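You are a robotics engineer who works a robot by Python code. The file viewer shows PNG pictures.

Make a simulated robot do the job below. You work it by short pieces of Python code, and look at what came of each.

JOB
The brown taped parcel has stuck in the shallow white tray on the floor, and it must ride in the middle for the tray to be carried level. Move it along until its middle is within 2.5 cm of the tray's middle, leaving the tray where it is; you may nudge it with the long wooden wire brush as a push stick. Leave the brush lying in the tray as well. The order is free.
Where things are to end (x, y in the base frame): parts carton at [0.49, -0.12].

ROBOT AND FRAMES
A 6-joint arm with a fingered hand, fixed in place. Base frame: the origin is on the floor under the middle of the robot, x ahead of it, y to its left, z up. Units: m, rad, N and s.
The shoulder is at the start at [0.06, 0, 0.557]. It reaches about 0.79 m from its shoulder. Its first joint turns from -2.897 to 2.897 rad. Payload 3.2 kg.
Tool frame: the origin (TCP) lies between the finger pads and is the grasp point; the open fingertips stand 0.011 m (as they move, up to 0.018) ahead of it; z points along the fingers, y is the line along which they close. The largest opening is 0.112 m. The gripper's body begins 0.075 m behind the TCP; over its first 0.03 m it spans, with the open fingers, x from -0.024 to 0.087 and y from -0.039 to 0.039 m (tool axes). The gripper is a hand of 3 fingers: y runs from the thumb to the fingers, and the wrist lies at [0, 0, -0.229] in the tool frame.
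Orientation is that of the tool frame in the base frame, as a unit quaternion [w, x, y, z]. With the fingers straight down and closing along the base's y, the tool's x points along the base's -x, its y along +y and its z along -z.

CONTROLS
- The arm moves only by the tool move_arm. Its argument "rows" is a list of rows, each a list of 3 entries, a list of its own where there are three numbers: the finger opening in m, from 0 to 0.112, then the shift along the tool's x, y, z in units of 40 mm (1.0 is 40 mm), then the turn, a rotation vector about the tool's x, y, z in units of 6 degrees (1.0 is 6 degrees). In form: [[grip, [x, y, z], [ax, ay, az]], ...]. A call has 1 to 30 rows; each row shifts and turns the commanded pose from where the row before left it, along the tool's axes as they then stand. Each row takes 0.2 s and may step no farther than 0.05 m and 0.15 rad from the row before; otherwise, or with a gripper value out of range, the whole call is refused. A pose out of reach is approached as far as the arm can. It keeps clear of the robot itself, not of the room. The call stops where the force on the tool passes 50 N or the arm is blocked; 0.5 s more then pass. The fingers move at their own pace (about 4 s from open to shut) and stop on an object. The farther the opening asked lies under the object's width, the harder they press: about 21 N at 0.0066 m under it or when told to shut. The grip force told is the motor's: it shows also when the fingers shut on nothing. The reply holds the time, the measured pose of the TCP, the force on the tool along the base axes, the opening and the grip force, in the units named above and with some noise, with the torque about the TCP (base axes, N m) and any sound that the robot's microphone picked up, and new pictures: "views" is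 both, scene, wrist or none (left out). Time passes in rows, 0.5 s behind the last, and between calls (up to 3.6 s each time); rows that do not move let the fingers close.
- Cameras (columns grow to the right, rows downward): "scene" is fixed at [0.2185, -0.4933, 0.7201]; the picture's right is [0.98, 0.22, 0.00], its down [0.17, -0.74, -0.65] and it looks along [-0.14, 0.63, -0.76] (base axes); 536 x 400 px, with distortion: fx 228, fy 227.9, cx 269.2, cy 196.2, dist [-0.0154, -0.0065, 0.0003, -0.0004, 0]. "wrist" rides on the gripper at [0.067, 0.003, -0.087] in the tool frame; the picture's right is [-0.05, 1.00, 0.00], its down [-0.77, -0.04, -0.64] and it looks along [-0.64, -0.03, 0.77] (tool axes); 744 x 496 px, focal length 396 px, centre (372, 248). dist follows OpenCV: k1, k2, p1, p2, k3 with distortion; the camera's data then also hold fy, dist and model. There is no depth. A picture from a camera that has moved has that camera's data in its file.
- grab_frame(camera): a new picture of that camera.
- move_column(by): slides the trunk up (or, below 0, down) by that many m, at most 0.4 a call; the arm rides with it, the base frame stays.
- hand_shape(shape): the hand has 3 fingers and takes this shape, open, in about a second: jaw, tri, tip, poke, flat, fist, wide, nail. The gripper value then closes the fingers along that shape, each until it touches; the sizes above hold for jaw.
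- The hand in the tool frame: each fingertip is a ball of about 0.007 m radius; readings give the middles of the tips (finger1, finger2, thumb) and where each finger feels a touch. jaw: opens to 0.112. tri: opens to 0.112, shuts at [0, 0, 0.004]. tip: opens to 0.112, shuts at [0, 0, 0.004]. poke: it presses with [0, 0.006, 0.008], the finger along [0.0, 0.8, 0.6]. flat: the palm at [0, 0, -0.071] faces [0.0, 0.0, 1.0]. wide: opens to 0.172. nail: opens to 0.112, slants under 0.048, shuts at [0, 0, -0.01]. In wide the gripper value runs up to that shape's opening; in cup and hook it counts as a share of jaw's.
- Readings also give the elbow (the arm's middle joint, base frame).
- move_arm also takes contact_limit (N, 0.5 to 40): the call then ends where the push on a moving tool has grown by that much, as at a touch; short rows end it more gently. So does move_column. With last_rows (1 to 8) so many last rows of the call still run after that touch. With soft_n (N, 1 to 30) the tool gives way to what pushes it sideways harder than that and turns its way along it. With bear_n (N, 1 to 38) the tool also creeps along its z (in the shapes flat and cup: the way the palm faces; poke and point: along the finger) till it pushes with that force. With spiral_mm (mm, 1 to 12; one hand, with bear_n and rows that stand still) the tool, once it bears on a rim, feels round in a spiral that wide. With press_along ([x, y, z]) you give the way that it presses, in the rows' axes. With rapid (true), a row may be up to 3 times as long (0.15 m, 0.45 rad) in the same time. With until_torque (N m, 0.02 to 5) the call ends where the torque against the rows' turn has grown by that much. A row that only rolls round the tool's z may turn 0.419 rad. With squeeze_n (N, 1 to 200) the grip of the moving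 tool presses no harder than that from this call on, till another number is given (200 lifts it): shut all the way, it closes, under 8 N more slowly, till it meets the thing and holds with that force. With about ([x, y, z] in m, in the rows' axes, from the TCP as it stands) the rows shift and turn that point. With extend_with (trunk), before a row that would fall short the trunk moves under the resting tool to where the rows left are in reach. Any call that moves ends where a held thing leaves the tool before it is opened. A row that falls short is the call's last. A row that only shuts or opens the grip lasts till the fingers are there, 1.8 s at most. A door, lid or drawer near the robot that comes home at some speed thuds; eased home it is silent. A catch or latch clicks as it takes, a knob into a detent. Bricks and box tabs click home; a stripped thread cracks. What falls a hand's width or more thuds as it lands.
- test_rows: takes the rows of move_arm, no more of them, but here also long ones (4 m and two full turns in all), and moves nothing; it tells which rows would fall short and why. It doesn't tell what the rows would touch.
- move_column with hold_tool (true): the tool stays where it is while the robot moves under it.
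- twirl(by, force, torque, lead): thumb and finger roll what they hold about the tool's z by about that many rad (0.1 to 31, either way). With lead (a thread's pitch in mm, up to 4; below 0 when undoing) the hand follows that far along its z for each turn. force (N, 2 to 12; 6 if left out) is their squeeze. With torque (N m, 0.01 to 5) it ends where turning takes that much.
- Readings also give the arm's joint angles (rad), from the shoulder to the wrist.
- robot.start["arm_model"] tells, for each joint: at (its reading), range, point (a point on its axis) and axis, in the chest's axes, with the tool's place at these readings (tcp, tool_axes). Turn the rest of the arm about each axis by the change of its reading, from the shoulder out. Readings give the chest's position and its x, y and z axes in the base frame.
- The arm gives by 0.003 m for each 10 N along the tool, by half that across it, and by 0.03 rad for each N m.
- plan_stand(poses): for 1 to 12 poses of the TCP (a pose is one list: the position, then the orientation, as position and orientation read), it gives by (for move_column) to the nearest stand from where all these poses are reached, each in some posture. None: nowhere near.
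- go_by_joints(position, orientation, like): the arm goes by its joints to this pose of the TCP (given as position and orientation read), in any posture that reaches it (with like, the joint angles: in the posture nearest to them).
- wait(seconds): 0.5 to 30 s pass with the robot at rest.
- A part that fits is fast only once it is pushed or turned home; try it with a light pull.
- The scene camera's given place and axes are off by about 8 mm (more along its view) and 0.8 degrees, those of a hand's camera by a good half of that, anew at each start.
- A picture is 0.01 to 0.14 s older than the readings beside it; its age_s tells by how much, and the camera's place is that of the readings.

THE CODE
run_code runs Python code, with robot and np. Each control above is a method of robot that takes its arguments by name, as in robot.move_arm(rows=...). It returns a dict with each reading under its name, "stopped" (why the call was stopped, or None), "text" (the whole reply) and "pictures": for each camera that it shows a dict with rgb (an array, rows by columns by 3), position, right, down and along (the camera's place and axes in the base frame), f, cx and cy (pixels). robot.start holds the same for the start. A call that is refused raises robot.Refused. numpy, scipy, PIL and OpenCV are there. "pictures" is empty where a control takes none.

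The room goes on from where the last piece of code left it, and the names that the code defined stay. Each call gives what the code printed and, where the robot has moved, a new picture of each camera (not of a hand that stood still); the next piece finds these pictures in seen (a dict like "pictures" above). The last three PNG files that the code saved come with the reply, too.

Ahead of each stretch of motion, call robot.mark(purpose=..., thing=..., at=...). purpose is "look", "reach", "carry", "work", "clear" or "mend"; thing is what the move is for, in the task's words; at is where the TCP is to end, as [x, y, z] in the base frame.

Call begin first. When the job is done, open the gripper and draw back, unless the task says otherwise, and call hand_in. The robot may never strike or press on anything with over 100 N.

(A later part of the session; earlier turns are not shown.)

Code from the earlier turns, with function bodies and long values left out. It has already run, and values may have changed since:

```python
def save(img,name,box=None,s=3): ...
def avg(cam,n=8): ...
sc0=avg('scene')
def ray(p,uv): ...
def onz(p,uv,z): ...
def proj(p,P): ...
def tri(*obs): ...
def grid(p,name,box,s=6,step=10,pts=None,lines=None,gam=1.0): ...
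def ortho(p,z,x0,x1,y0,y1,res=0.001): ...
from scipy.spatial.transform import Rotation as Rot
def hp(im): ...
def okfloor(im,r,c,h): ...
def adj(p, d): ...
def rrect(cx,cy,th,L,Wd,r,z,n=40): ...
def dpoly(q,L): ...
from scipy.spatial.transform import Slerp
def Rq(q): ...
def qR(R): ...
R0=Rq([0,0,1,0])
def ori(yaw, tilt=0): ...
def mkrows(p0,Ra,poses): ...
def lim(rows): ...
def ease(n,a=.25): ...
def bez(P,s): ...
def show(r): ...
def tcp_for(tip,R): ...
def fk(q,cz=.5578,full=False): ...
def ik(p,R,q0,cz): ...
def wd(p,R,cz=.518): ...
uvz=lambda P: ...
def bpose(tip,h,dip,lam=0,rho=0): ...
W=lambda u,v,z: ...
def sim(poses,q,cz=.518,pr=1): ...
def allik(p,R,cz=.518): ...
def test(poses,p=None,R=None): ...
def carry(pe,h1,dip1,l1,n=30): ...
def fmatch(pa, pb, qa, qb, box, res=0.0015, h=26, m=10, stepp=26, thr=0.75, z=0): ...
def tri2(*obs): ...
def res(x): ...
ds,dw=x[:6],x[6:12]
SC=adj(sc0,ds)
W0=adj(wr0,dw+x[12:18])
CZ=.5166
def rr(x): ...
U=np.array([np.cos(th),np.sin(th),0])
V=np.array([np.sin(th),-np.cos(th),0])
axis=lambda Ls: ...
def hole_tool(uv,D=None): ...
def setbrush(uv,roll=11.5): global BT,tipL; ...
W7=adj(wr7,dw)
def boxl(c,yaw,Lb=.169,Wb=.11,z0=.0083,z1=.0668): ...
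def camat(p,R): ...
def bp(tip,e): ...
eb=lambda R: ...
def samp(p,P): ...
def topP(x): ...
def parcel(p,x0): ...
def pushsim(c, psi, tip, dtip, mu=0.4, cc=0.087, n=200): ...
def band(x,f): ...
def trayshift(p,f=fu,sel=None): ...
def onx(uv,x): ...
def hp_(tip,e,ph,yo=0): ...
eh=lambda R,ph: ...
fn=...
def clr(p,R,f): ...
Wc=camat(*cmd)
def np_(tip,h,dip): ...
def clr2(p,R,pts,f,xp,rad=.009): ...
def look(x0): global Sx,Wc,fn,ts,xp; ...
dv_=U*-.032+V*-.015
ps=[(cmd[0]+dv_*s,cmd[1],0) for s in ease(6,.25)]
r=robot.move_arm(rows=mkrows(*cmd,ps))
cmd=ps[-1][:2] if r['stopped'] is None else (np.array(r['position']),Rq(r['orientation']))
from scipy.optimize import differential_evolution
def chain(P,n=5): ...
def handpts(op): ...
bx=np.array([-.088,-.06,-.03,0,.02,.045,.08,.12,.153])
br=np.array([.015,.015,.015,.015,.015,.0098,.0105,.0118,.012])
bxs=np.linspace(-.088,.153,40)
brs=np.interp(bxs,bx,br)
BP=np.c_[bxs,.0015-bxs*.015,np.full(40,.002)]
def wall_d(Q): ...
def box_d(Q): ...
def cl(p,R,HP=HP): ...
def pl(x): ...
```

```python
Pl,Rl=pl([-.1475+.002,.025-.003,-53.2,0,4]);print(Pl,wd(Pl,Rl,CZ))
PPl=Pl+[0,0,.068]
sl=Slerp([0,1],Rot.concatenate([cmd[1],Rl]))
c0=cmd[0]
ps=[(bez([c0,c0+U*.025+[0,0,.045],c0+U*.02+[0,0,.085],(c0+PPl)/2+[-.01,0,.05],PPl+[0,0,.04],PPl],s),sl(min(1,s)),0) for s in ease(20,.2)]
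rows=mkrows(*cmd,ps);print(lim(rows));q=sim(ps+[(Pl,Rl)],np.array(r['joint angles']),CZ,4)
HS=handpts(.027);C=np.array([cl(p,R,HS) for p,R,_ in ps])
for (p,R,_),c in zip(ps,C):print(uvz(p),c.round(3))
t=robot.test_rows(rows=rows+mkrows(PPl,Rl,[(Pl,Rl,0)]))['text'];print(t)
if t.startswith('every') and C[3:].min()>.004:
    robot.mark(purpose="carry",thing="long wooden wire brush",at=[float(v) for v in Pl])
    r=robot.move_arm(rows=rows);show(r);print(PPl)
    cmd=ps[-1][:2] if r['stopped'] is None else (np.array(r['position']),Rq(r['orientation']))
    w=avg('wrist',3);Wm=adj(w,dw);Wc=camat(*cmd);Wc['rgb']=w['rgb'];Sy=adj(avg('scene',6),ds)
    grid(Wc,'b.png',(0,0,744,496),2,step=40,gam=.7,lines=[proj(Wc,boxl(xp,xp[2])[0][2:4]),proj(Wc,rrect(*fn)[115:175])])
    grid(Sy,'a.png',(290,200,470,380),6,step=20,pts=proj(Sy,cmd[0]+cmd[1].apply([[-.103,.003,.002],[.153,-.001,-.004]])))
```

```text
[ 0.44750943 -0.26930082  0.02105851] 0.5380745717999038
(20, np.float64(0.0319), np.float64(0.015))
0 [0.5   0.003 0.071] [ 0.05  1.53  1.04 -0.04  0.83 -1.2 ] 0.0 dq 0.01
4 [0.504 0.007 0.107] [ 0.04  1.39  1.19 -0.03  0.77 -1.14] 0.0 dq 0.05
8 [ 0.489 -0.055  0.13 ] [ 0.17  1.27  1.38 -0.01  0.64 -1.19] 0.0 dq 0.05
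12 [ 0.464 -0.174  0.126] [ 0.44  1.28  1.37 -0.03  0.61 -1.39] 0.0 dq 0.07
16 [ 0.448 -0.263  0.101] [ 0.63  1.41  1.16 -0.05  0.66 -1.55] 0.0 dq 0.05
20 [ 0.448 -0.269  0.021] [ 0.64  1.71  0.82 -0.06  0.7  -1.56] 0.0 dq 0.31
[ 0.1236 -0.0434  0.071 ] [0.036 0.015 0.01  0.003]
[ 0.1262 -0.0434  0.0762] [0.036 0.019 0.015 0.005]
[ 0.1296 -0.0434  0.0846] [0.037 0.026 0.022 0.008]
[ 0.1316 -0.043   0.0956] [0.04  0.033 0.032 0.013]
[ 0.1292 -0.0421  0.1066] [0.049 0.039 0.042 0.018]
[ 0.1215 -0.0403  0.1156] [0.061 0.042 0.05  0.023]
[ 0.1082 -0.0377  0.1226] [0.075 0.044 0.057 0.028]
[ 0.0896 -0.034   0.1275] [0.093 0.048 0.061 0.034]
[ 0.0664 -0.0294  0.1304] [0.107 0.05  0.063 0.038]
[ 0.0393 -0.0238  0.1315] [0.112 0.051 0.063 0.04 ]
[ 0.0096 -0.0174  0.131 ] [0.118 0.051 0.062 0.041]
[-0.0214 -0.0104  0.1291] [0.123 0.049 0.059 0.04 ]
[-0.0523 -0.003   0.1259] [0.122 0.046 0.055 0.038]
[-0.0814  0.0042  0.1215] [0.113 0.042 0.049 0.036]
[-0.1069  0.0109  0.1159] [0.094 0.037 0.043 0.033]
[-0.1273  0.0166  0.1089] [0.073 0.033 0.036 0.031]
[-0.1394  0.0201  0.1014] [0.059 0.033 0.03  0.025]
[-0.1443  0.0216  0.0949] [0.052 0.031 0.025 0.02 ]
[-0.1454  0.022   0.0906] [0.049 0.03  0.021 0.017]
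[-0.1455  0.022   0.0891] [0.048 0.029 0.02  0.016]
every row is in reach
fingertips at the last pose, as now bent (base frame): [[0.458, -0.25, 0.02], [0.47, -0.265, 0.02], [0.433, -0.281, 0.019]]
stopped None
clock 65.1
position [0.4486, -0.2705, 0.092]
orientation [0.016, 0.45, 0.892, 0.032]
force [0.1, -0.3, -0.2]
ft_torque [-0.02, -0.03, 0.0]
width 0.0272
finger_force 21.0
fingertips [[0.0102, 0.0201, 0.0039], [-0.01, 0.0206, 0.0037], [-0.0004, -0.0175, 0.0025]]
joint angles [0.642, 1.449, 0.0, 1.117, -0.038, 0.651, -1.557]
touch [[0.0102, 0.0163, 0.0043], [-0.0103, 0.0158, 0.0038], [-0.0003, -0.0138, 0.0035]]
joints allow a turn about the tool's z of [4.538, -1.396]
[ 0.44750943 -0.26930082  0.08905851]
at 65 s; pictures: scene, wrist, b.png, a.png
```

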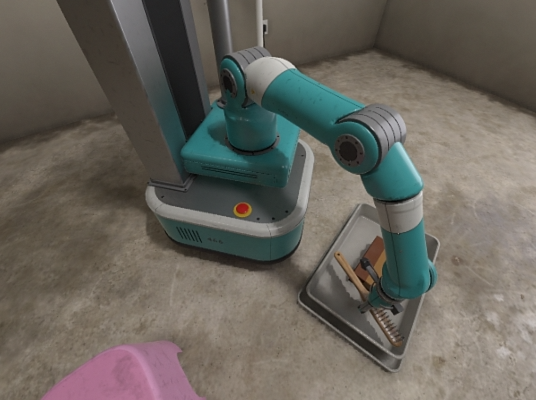

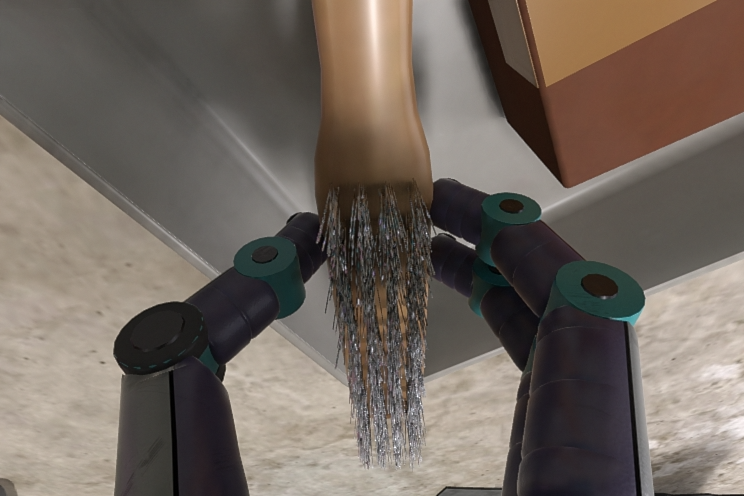

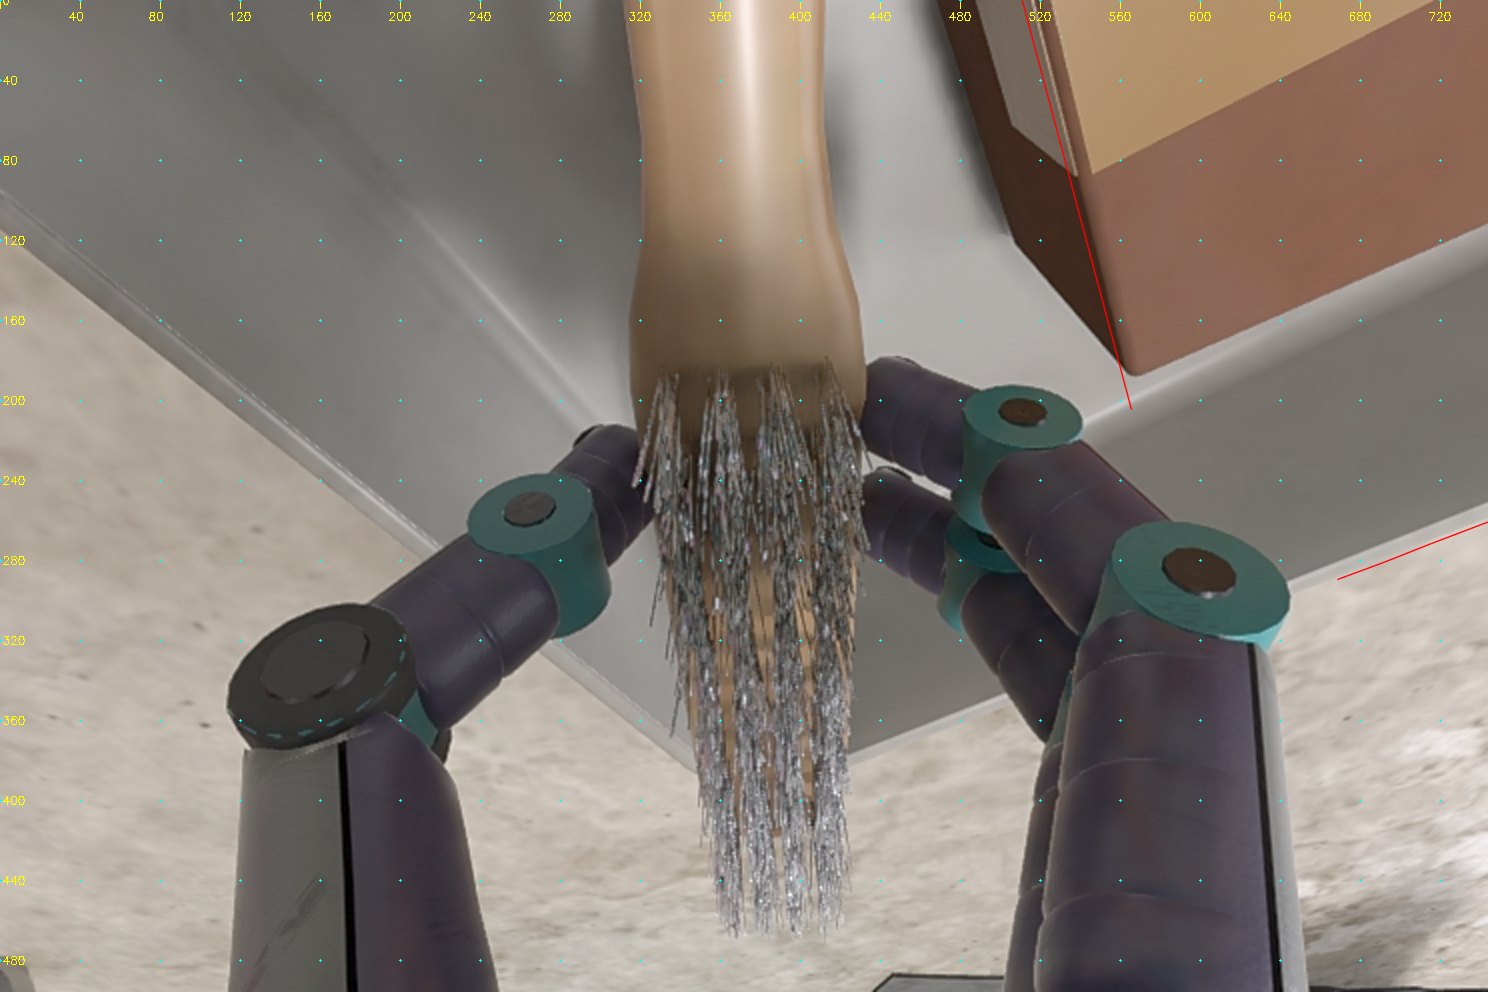

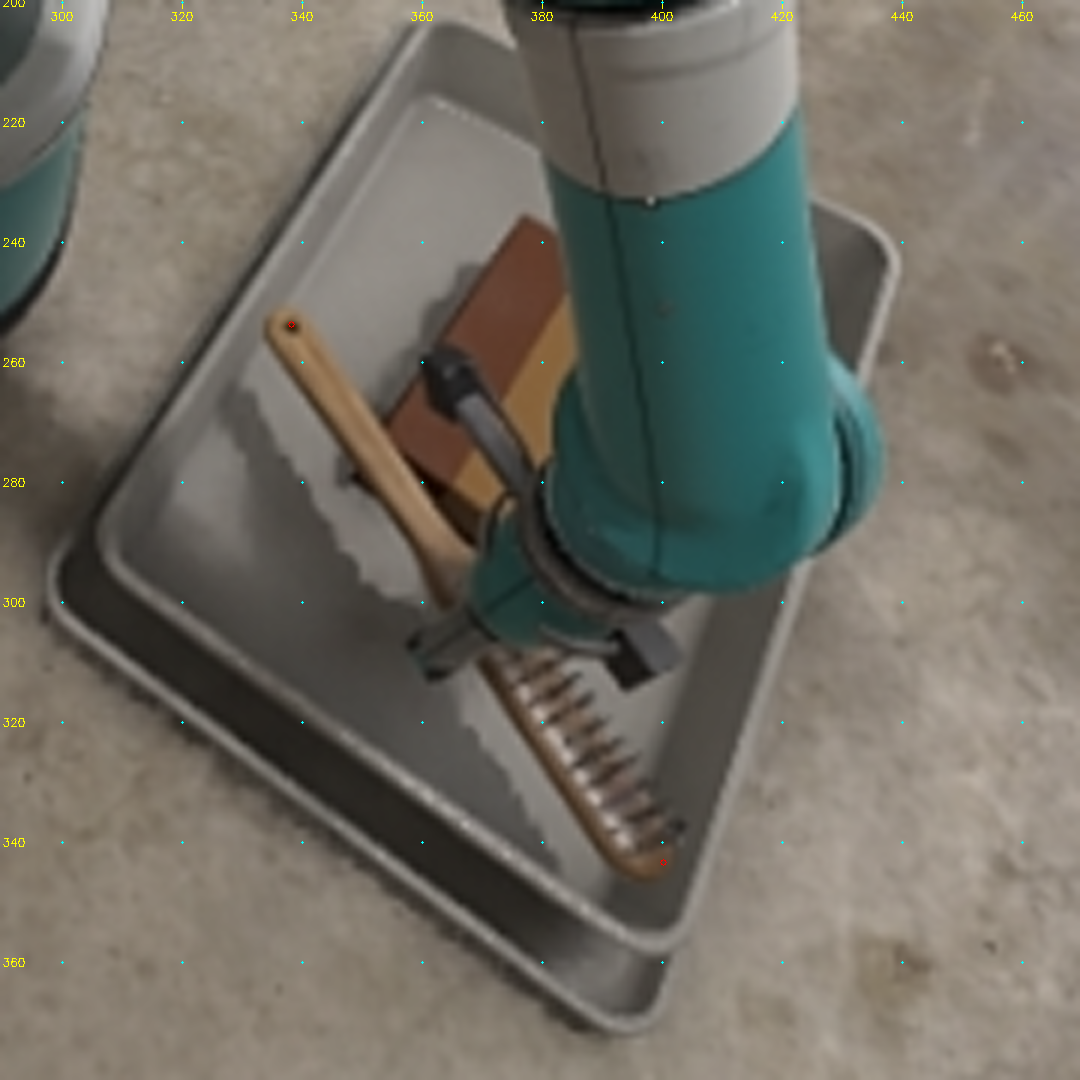

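```python
hh=onz(Sy,(338.3,254.2),.0935);nn=onz(Sy,(396.3,341.5),.089);print(uvz(hh),uvz(nn),np.linalg.norm(hh-nn))
Q=np.linspace(nn,hh,40);Q[:,2]=.018
print('wall head/handle',(wall_d(Q)-brs)[[0,-1]].round(4),'parcel',(box_d(Q)-brs).min().round(4))
print('cmd frame: parcel corner',uvz(onz(Wc,(566,189),.065)),'scene',uvz(boxl(xp,xp[2])[0][3]),'end rim',uvz(onz(Wc,(100,187),.062)),'side rim',uvz(onz(Wc,(700,271),.062)))
print('planned',uvz(Pl+Rl.apply(BP[0])),uvz(Pl+Rl.apply(BP[-1])),'thumb knuckle',uvz(Pl+Rl.apply([0,-.055,-.039])),'finger',uvz(Pl+Rl.apply([.019,.049,-.04])))
```

```text
[-0.0754 -0.1114  0.0935] [-0.1946  0.1048  0.089 ] 0.246967231801993
wall head/handle [-0.0005  0.0058] parcel 0.0092
cmd frame: parcel corner [-0.0898  0.0555  0.065 ] scene [-0.092   0.06    0.0668] end rim [-0.2163 -0.0273  0.062 ] side rim [-0.0497  0.1324  0.062 ]
planned [-0.185   0.1007  0.0193] [-0.0729 -0.1127  0.019 ] thumb knuckle [-0.1961 -0.0056  0.0561] finger [-0.0959  0.0274  0.0644]
at 65 s; pictures: none, as the robot has not moved
```

```python
Pl2,Rl2=pl([-.1435,.0232,-52.2,0,3]);Pl2[2]=.0195
sl=Slerp([0,1],Rot.concatenate([cmd[1],Rl2]))
ps=[(bez([cmd[0],Pl2+[0,0,.05],Pl2+[0,0,.025],Pl2],s),sl(min(1,2*s)),0) for s in ease(14,.15)]
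robot.mark(purpose="carry",thing="long wooden wire brush",at=[float(v) for v in Pl2])
r=robot.move_arm(rows=mkrows(*cmd,ps),contact_limit=4);show(r);print(Pl2)
cmd=ps[-1][:2] if r['stopped'] is None else (np.array(r['position']),Rq(r['orientation']))
Sy=adj(avg('scene',6),ds);grid(Sy,'a.png',(290,200,470,380),6,step=20,gam=.8)
```

```text
stopped None
clock 68.6
position [0.4492, -0.2674, 0.0206]
orientation [0.008, 0.441, 0.897, 0.024]
force [-0.2, -0.1, -1.8]
ft_torque [0.0, -0.02, -0.03]
width 0.0272
finger_force 21.4
fingertips [[0.0102, 0.0201, 0.0039], [-0.01, 0.0206, 0.0037], [-0.0004, -0.0175, 0.0025]]
joint angles [0.627, 1.723, 0.0, 0.78, -0.106, 0.733, -1.539]
touch [[0.0106, 0.0166, 0.0044], [-0.0106, 0.0164, 0.004], [0.0003, -0.014, 0.0034]]
joints allow a turn about the tool's z of [4.538, -1.396]
[ 0.44943343 -0.2679824   0.0195    ]
at 69 s; pictures: scene, wrist, a.png
```

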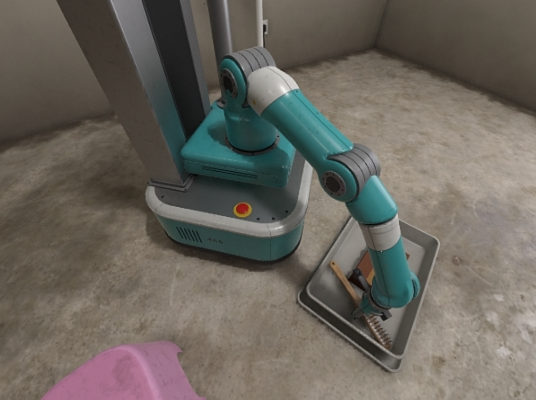

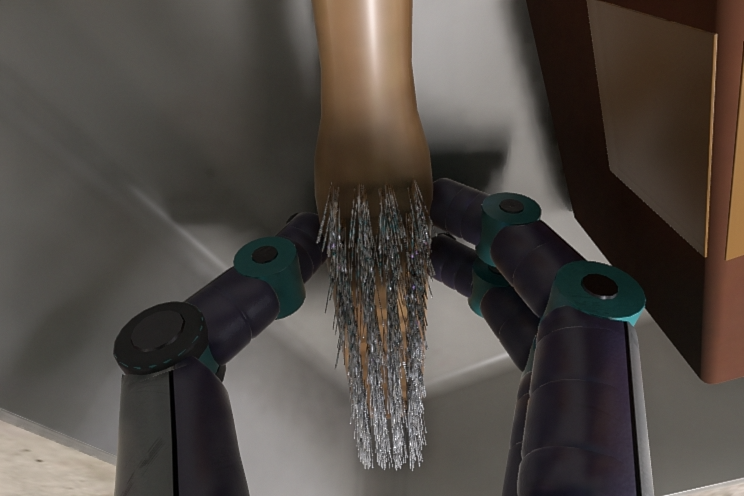

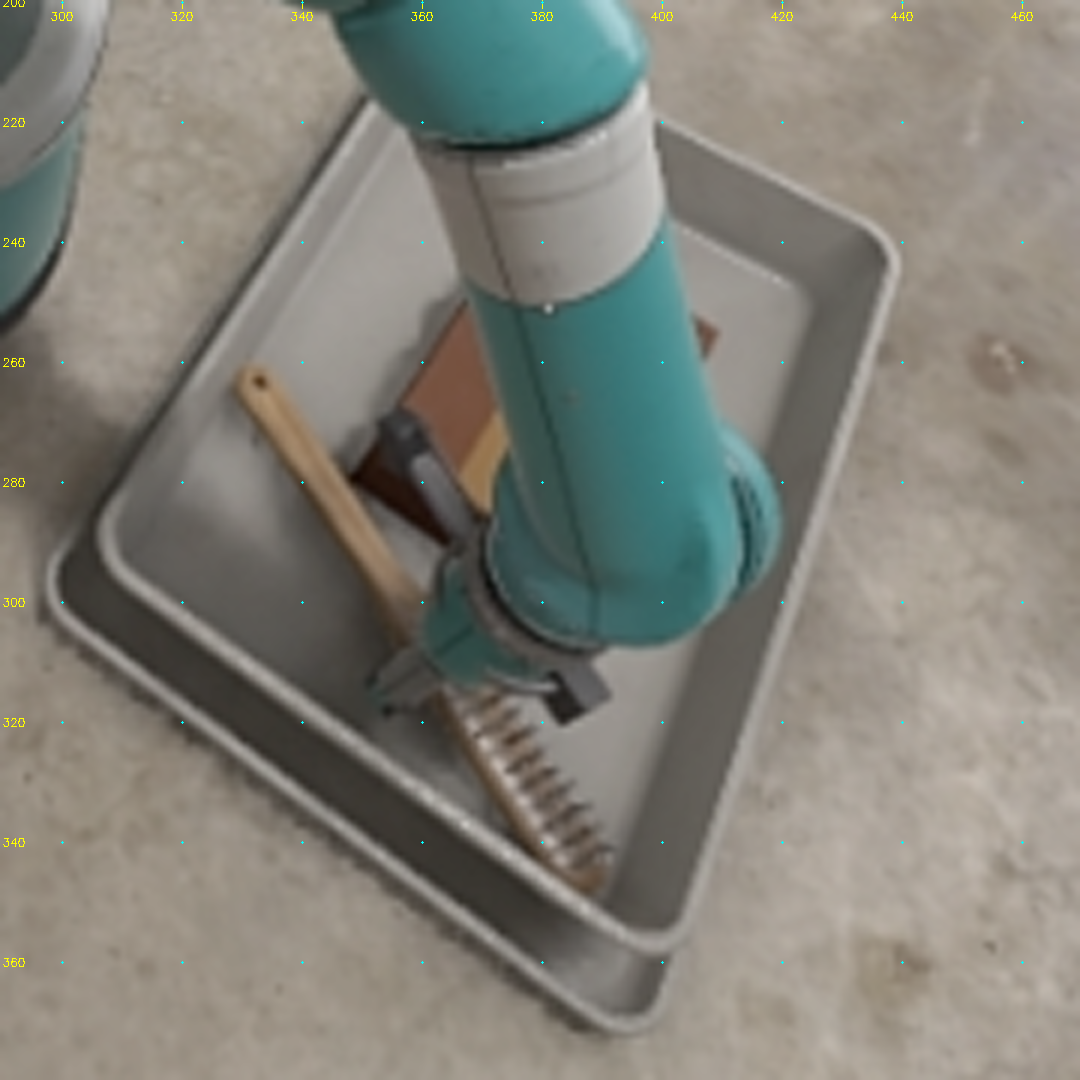

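```python
ps=[(cmd[0]-[0,0,.0012*k],cmd[1],0) for k in range(1,5)]
r=robot.move_arm(rows=mkrows(*cmd,ps),contact_limit=2.5);show(r)
cmd=ps[-1][:2] if r['stopped'] is None else (np.array(r['position']),Rq(r['orientation']))
```

```text
stopped stopped in row 3: the force on the tool changed by as much as was asked; the commanded pose now lies on the row's line, as far along as the tool got
clock 69.6
position [0.4479, -0.2683, 0.0205]
orientation [0.008, 0.441, 0.897, 0.022]
force [0.5, 0.8, 0.1]
ft_torque [-0.04, 0.04, -0.03]
width 0.0272
finger_force 20.7
fingertips [[0.0102, 0.0201, 0.0039], [-0.01, 0.0206, 0.0037], [-0.0004, -0.0192, 0.0023]]
joint angles [0.628, 1.724, 0.0, 0.782, -0.106, 0.728, -1.539]
touch [[0.01, 0.0159, 0.0039], [-0.0108, 0.0158, 0.0042], [0.0003, -0.0145, 0.0039]]
joints allow a turn about the tool's z of [4.538, -1.396]
stopped in row 3 the force on the tool changed by as much as was asked; the commanded pose now lies on the row's line, as far along as the tool got
at 70 s; pictures: scene, wrist
```

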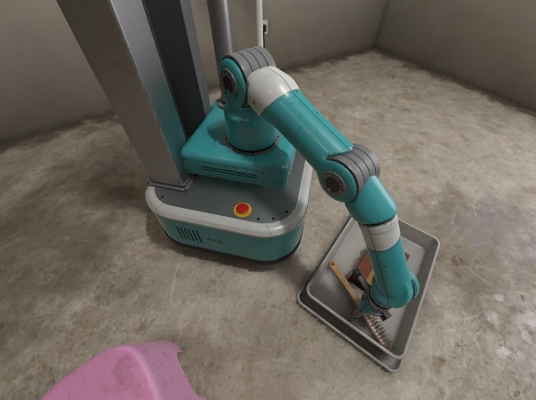

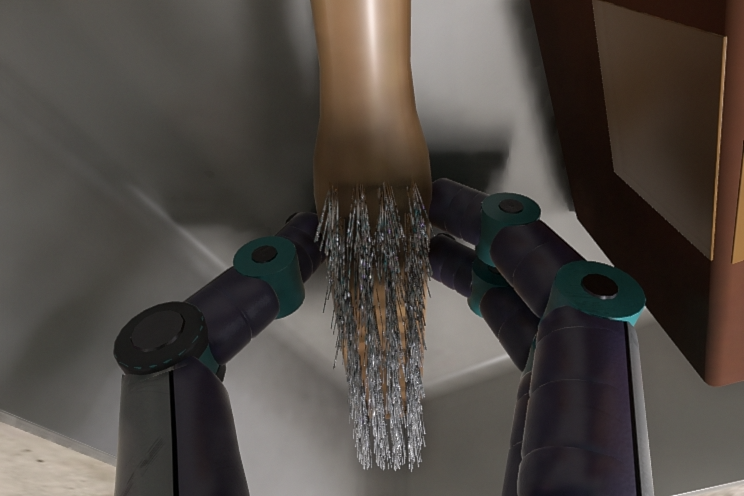

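```python
c0=cmd[0];end=np.array([.42,-.02,.26]);Rend=ori(-30)
sl=Slerp([0,1],Rot.concatenate([cmd[1],Rend]))
ps=[(c0,cmd[1],.041)]
for s in ease(20,.35):
    p=bez([c0,c0+[0,0,.12],c0+[0,0,.2],c0+[-.01,.08,.24],end],s)
    ps.append((p,sl(float(np.clip((s-.2)/.8,0,1))),.041 if p[2]<.065 else .112))
rows=mkrows(*cmd,ps);rows[0]=[.041,[0,0,0],[0,0,0]];print(lim(rows),[(p-c0).round(3).tolist() for p,_,_ in ps[:7]])
t=robot.test_rows(rows=rows)['text'];print(t)
if t.startswith('every'):
    robot.mark(purpose="clear",thing="long wooden wire brush",at=[float(v) for v in end])
    r=robot.move_arm(rows=rows);show(r);cmd=ps[-1][:2]
    look(xp)
    d_=np.abs(Sx['rgb'].astype(float)*sc0['rgb'].mean()/Sx['rgb'].mean()-sc0['rgb']).clip(0,85)*3
    save(d_.astype(np.uint8),'b.png',None,2)
```

```text
(21, np.float64(0.0323), np.float64(0.038)) [[0.0, 0.0, 0.0], [-0.0, 0.0, 0.003], [-0.0, 0.0, 0.01], [-0.0, 0.0, 0.023], [-0.0, 0.0, 0.04], [-0.0, 0.001, 0.061], [-0.0, 0.002, 0.086]]
every row is in reach
fingertips at the last pose, as now bent (base frame): [[0.421, 0.002, 0.255], [0.438, -0.008, 0.255], [0.41, -0.036, 0.256]]
stopped None
clock 75.0
position [0.4195, -0.0199, 0.2606]
orientation [0.004, 0.26, 0.966, -0.001]
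force [-0.3, 0.7, 0.0]
ft_torque [0.05, -0.01, -0.01]
width 0.1114
finger_force 0.0
fingertips [[0.0103, 0.0629, 0.004], [-0.0106, 0.0626, 0.0043], [0.0, -0.0642, 0.0036]]
joint angles [0.052, 0.731, 0.0, 1.998, -0.131, 0.469, -1.206]
joints allow a turn about the tool's z of [4.189, -1.745]
parcel [ 0.4947 -0.1361  1.0877] 62.3 0.966 [-0.0048  0.0094  0.    ]
tray [-0.011  -0.0016 -0.2942  0.9563] parcel from tray middle 0.0127 from goal 0.0168
at 75 s; pictures: scene, wrist, a.png, b.png
```

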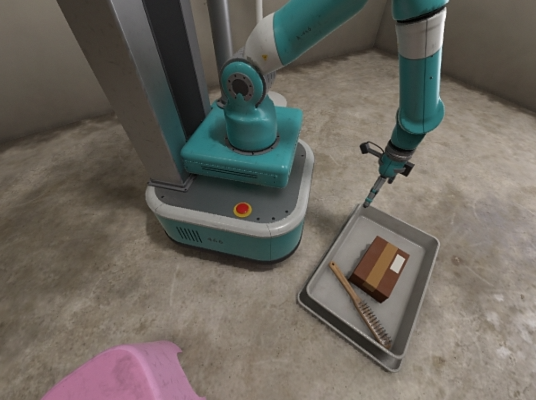

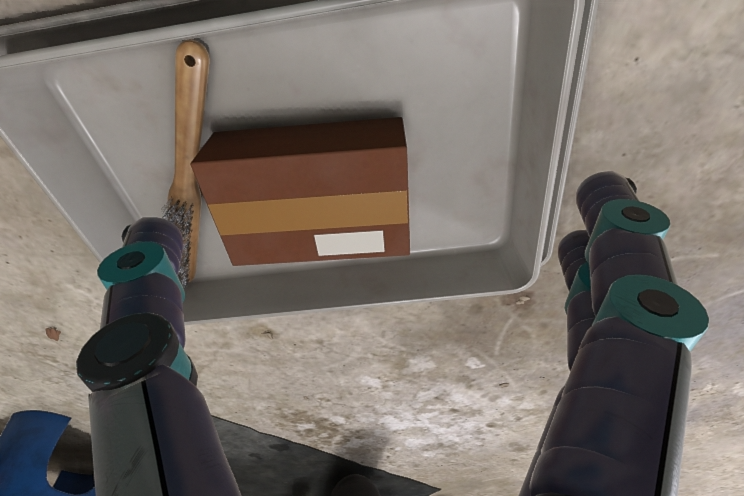

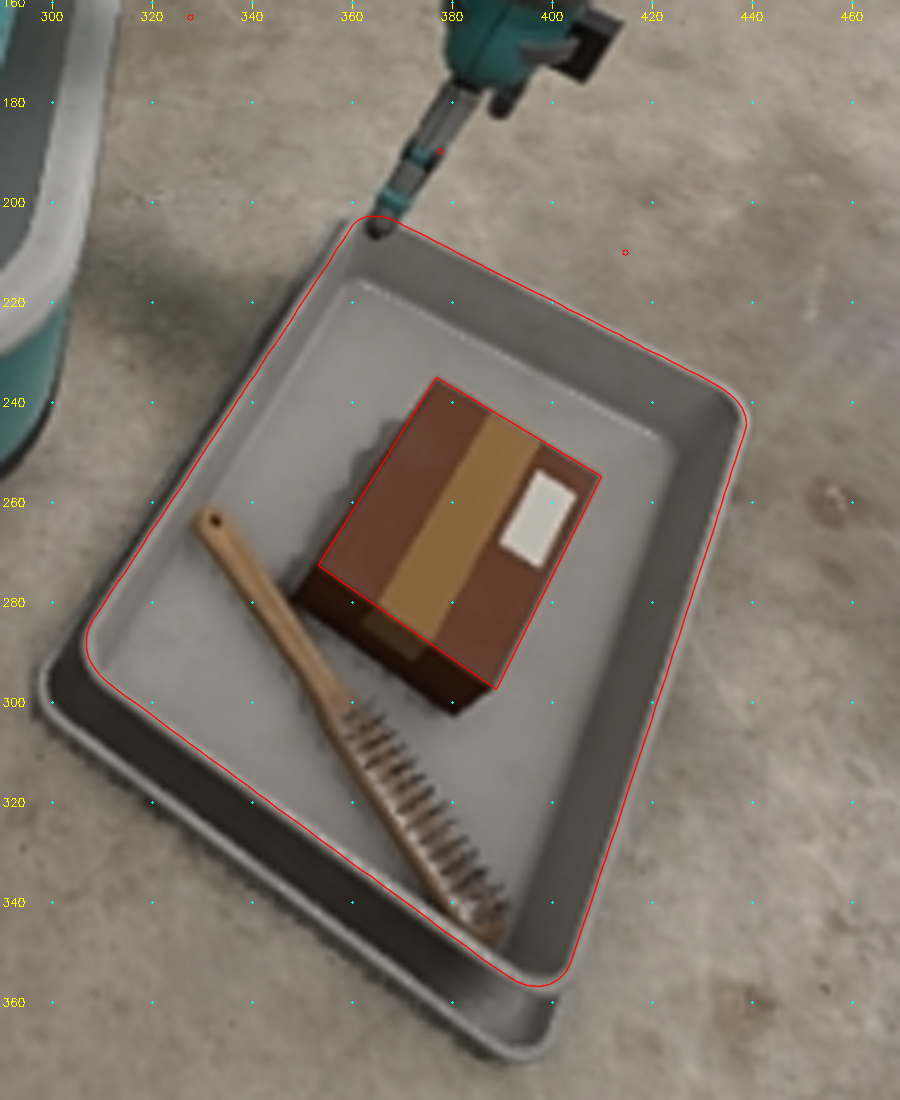

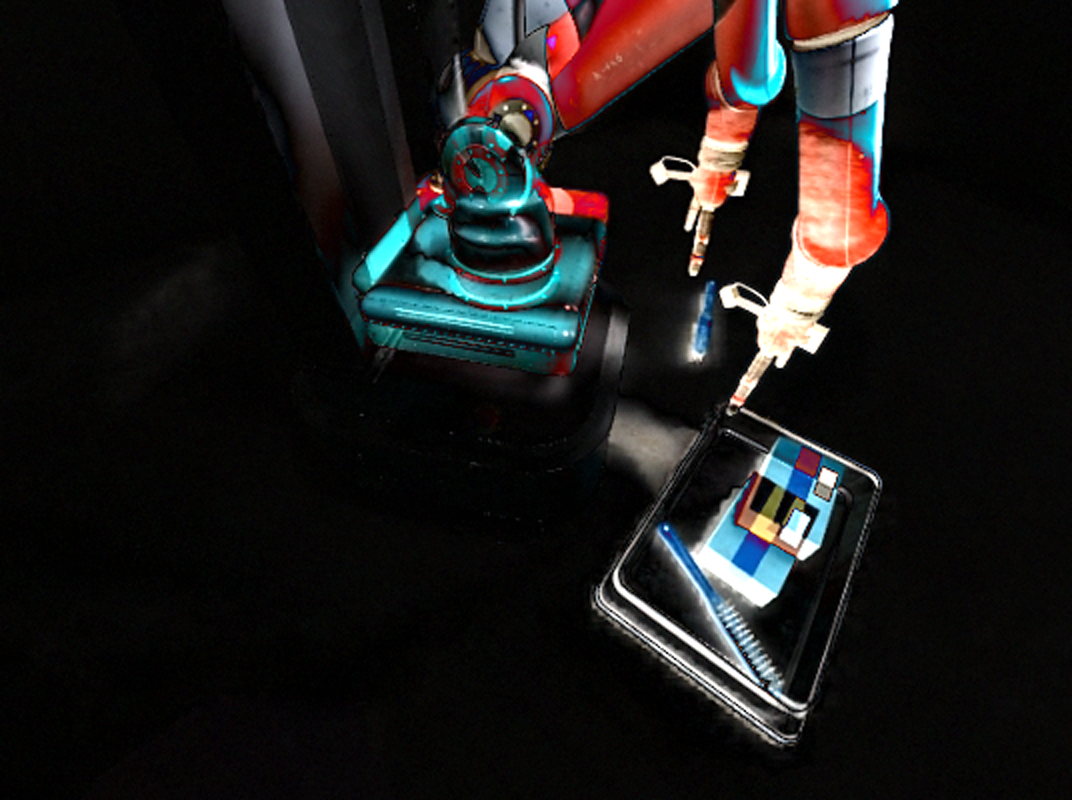

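```python
Wf=adj(avg('wrist',3),dw)
for c in (Wc,Wf):
    Q=np.array([onz(c,uv,.0665) for uv in [(191.5,163),(406.5,146.5),(410,254),(232.5,265.5)]]);m=Q.mean(0)
    print(m.round(4),'from goal',np.linalg.norm(m[:2]-[.49,-.12]).round(4),np.linalg.norm(Q-np.roll(Q,1,0),axis=1).round(3))
```

```text
[ 0.4931 -0.133   0.0665] from goal 0.0133 [0.108 0.168 0.107 0.169]
[ 0.4936 -0.1349  0.0665] from goal 0.0153 [0.109 0.168 0.108 0.17 ]
at 75 s; pictures: none, as the robot has not moved
```

Request:
hand_in()

```text
Handed in.
```

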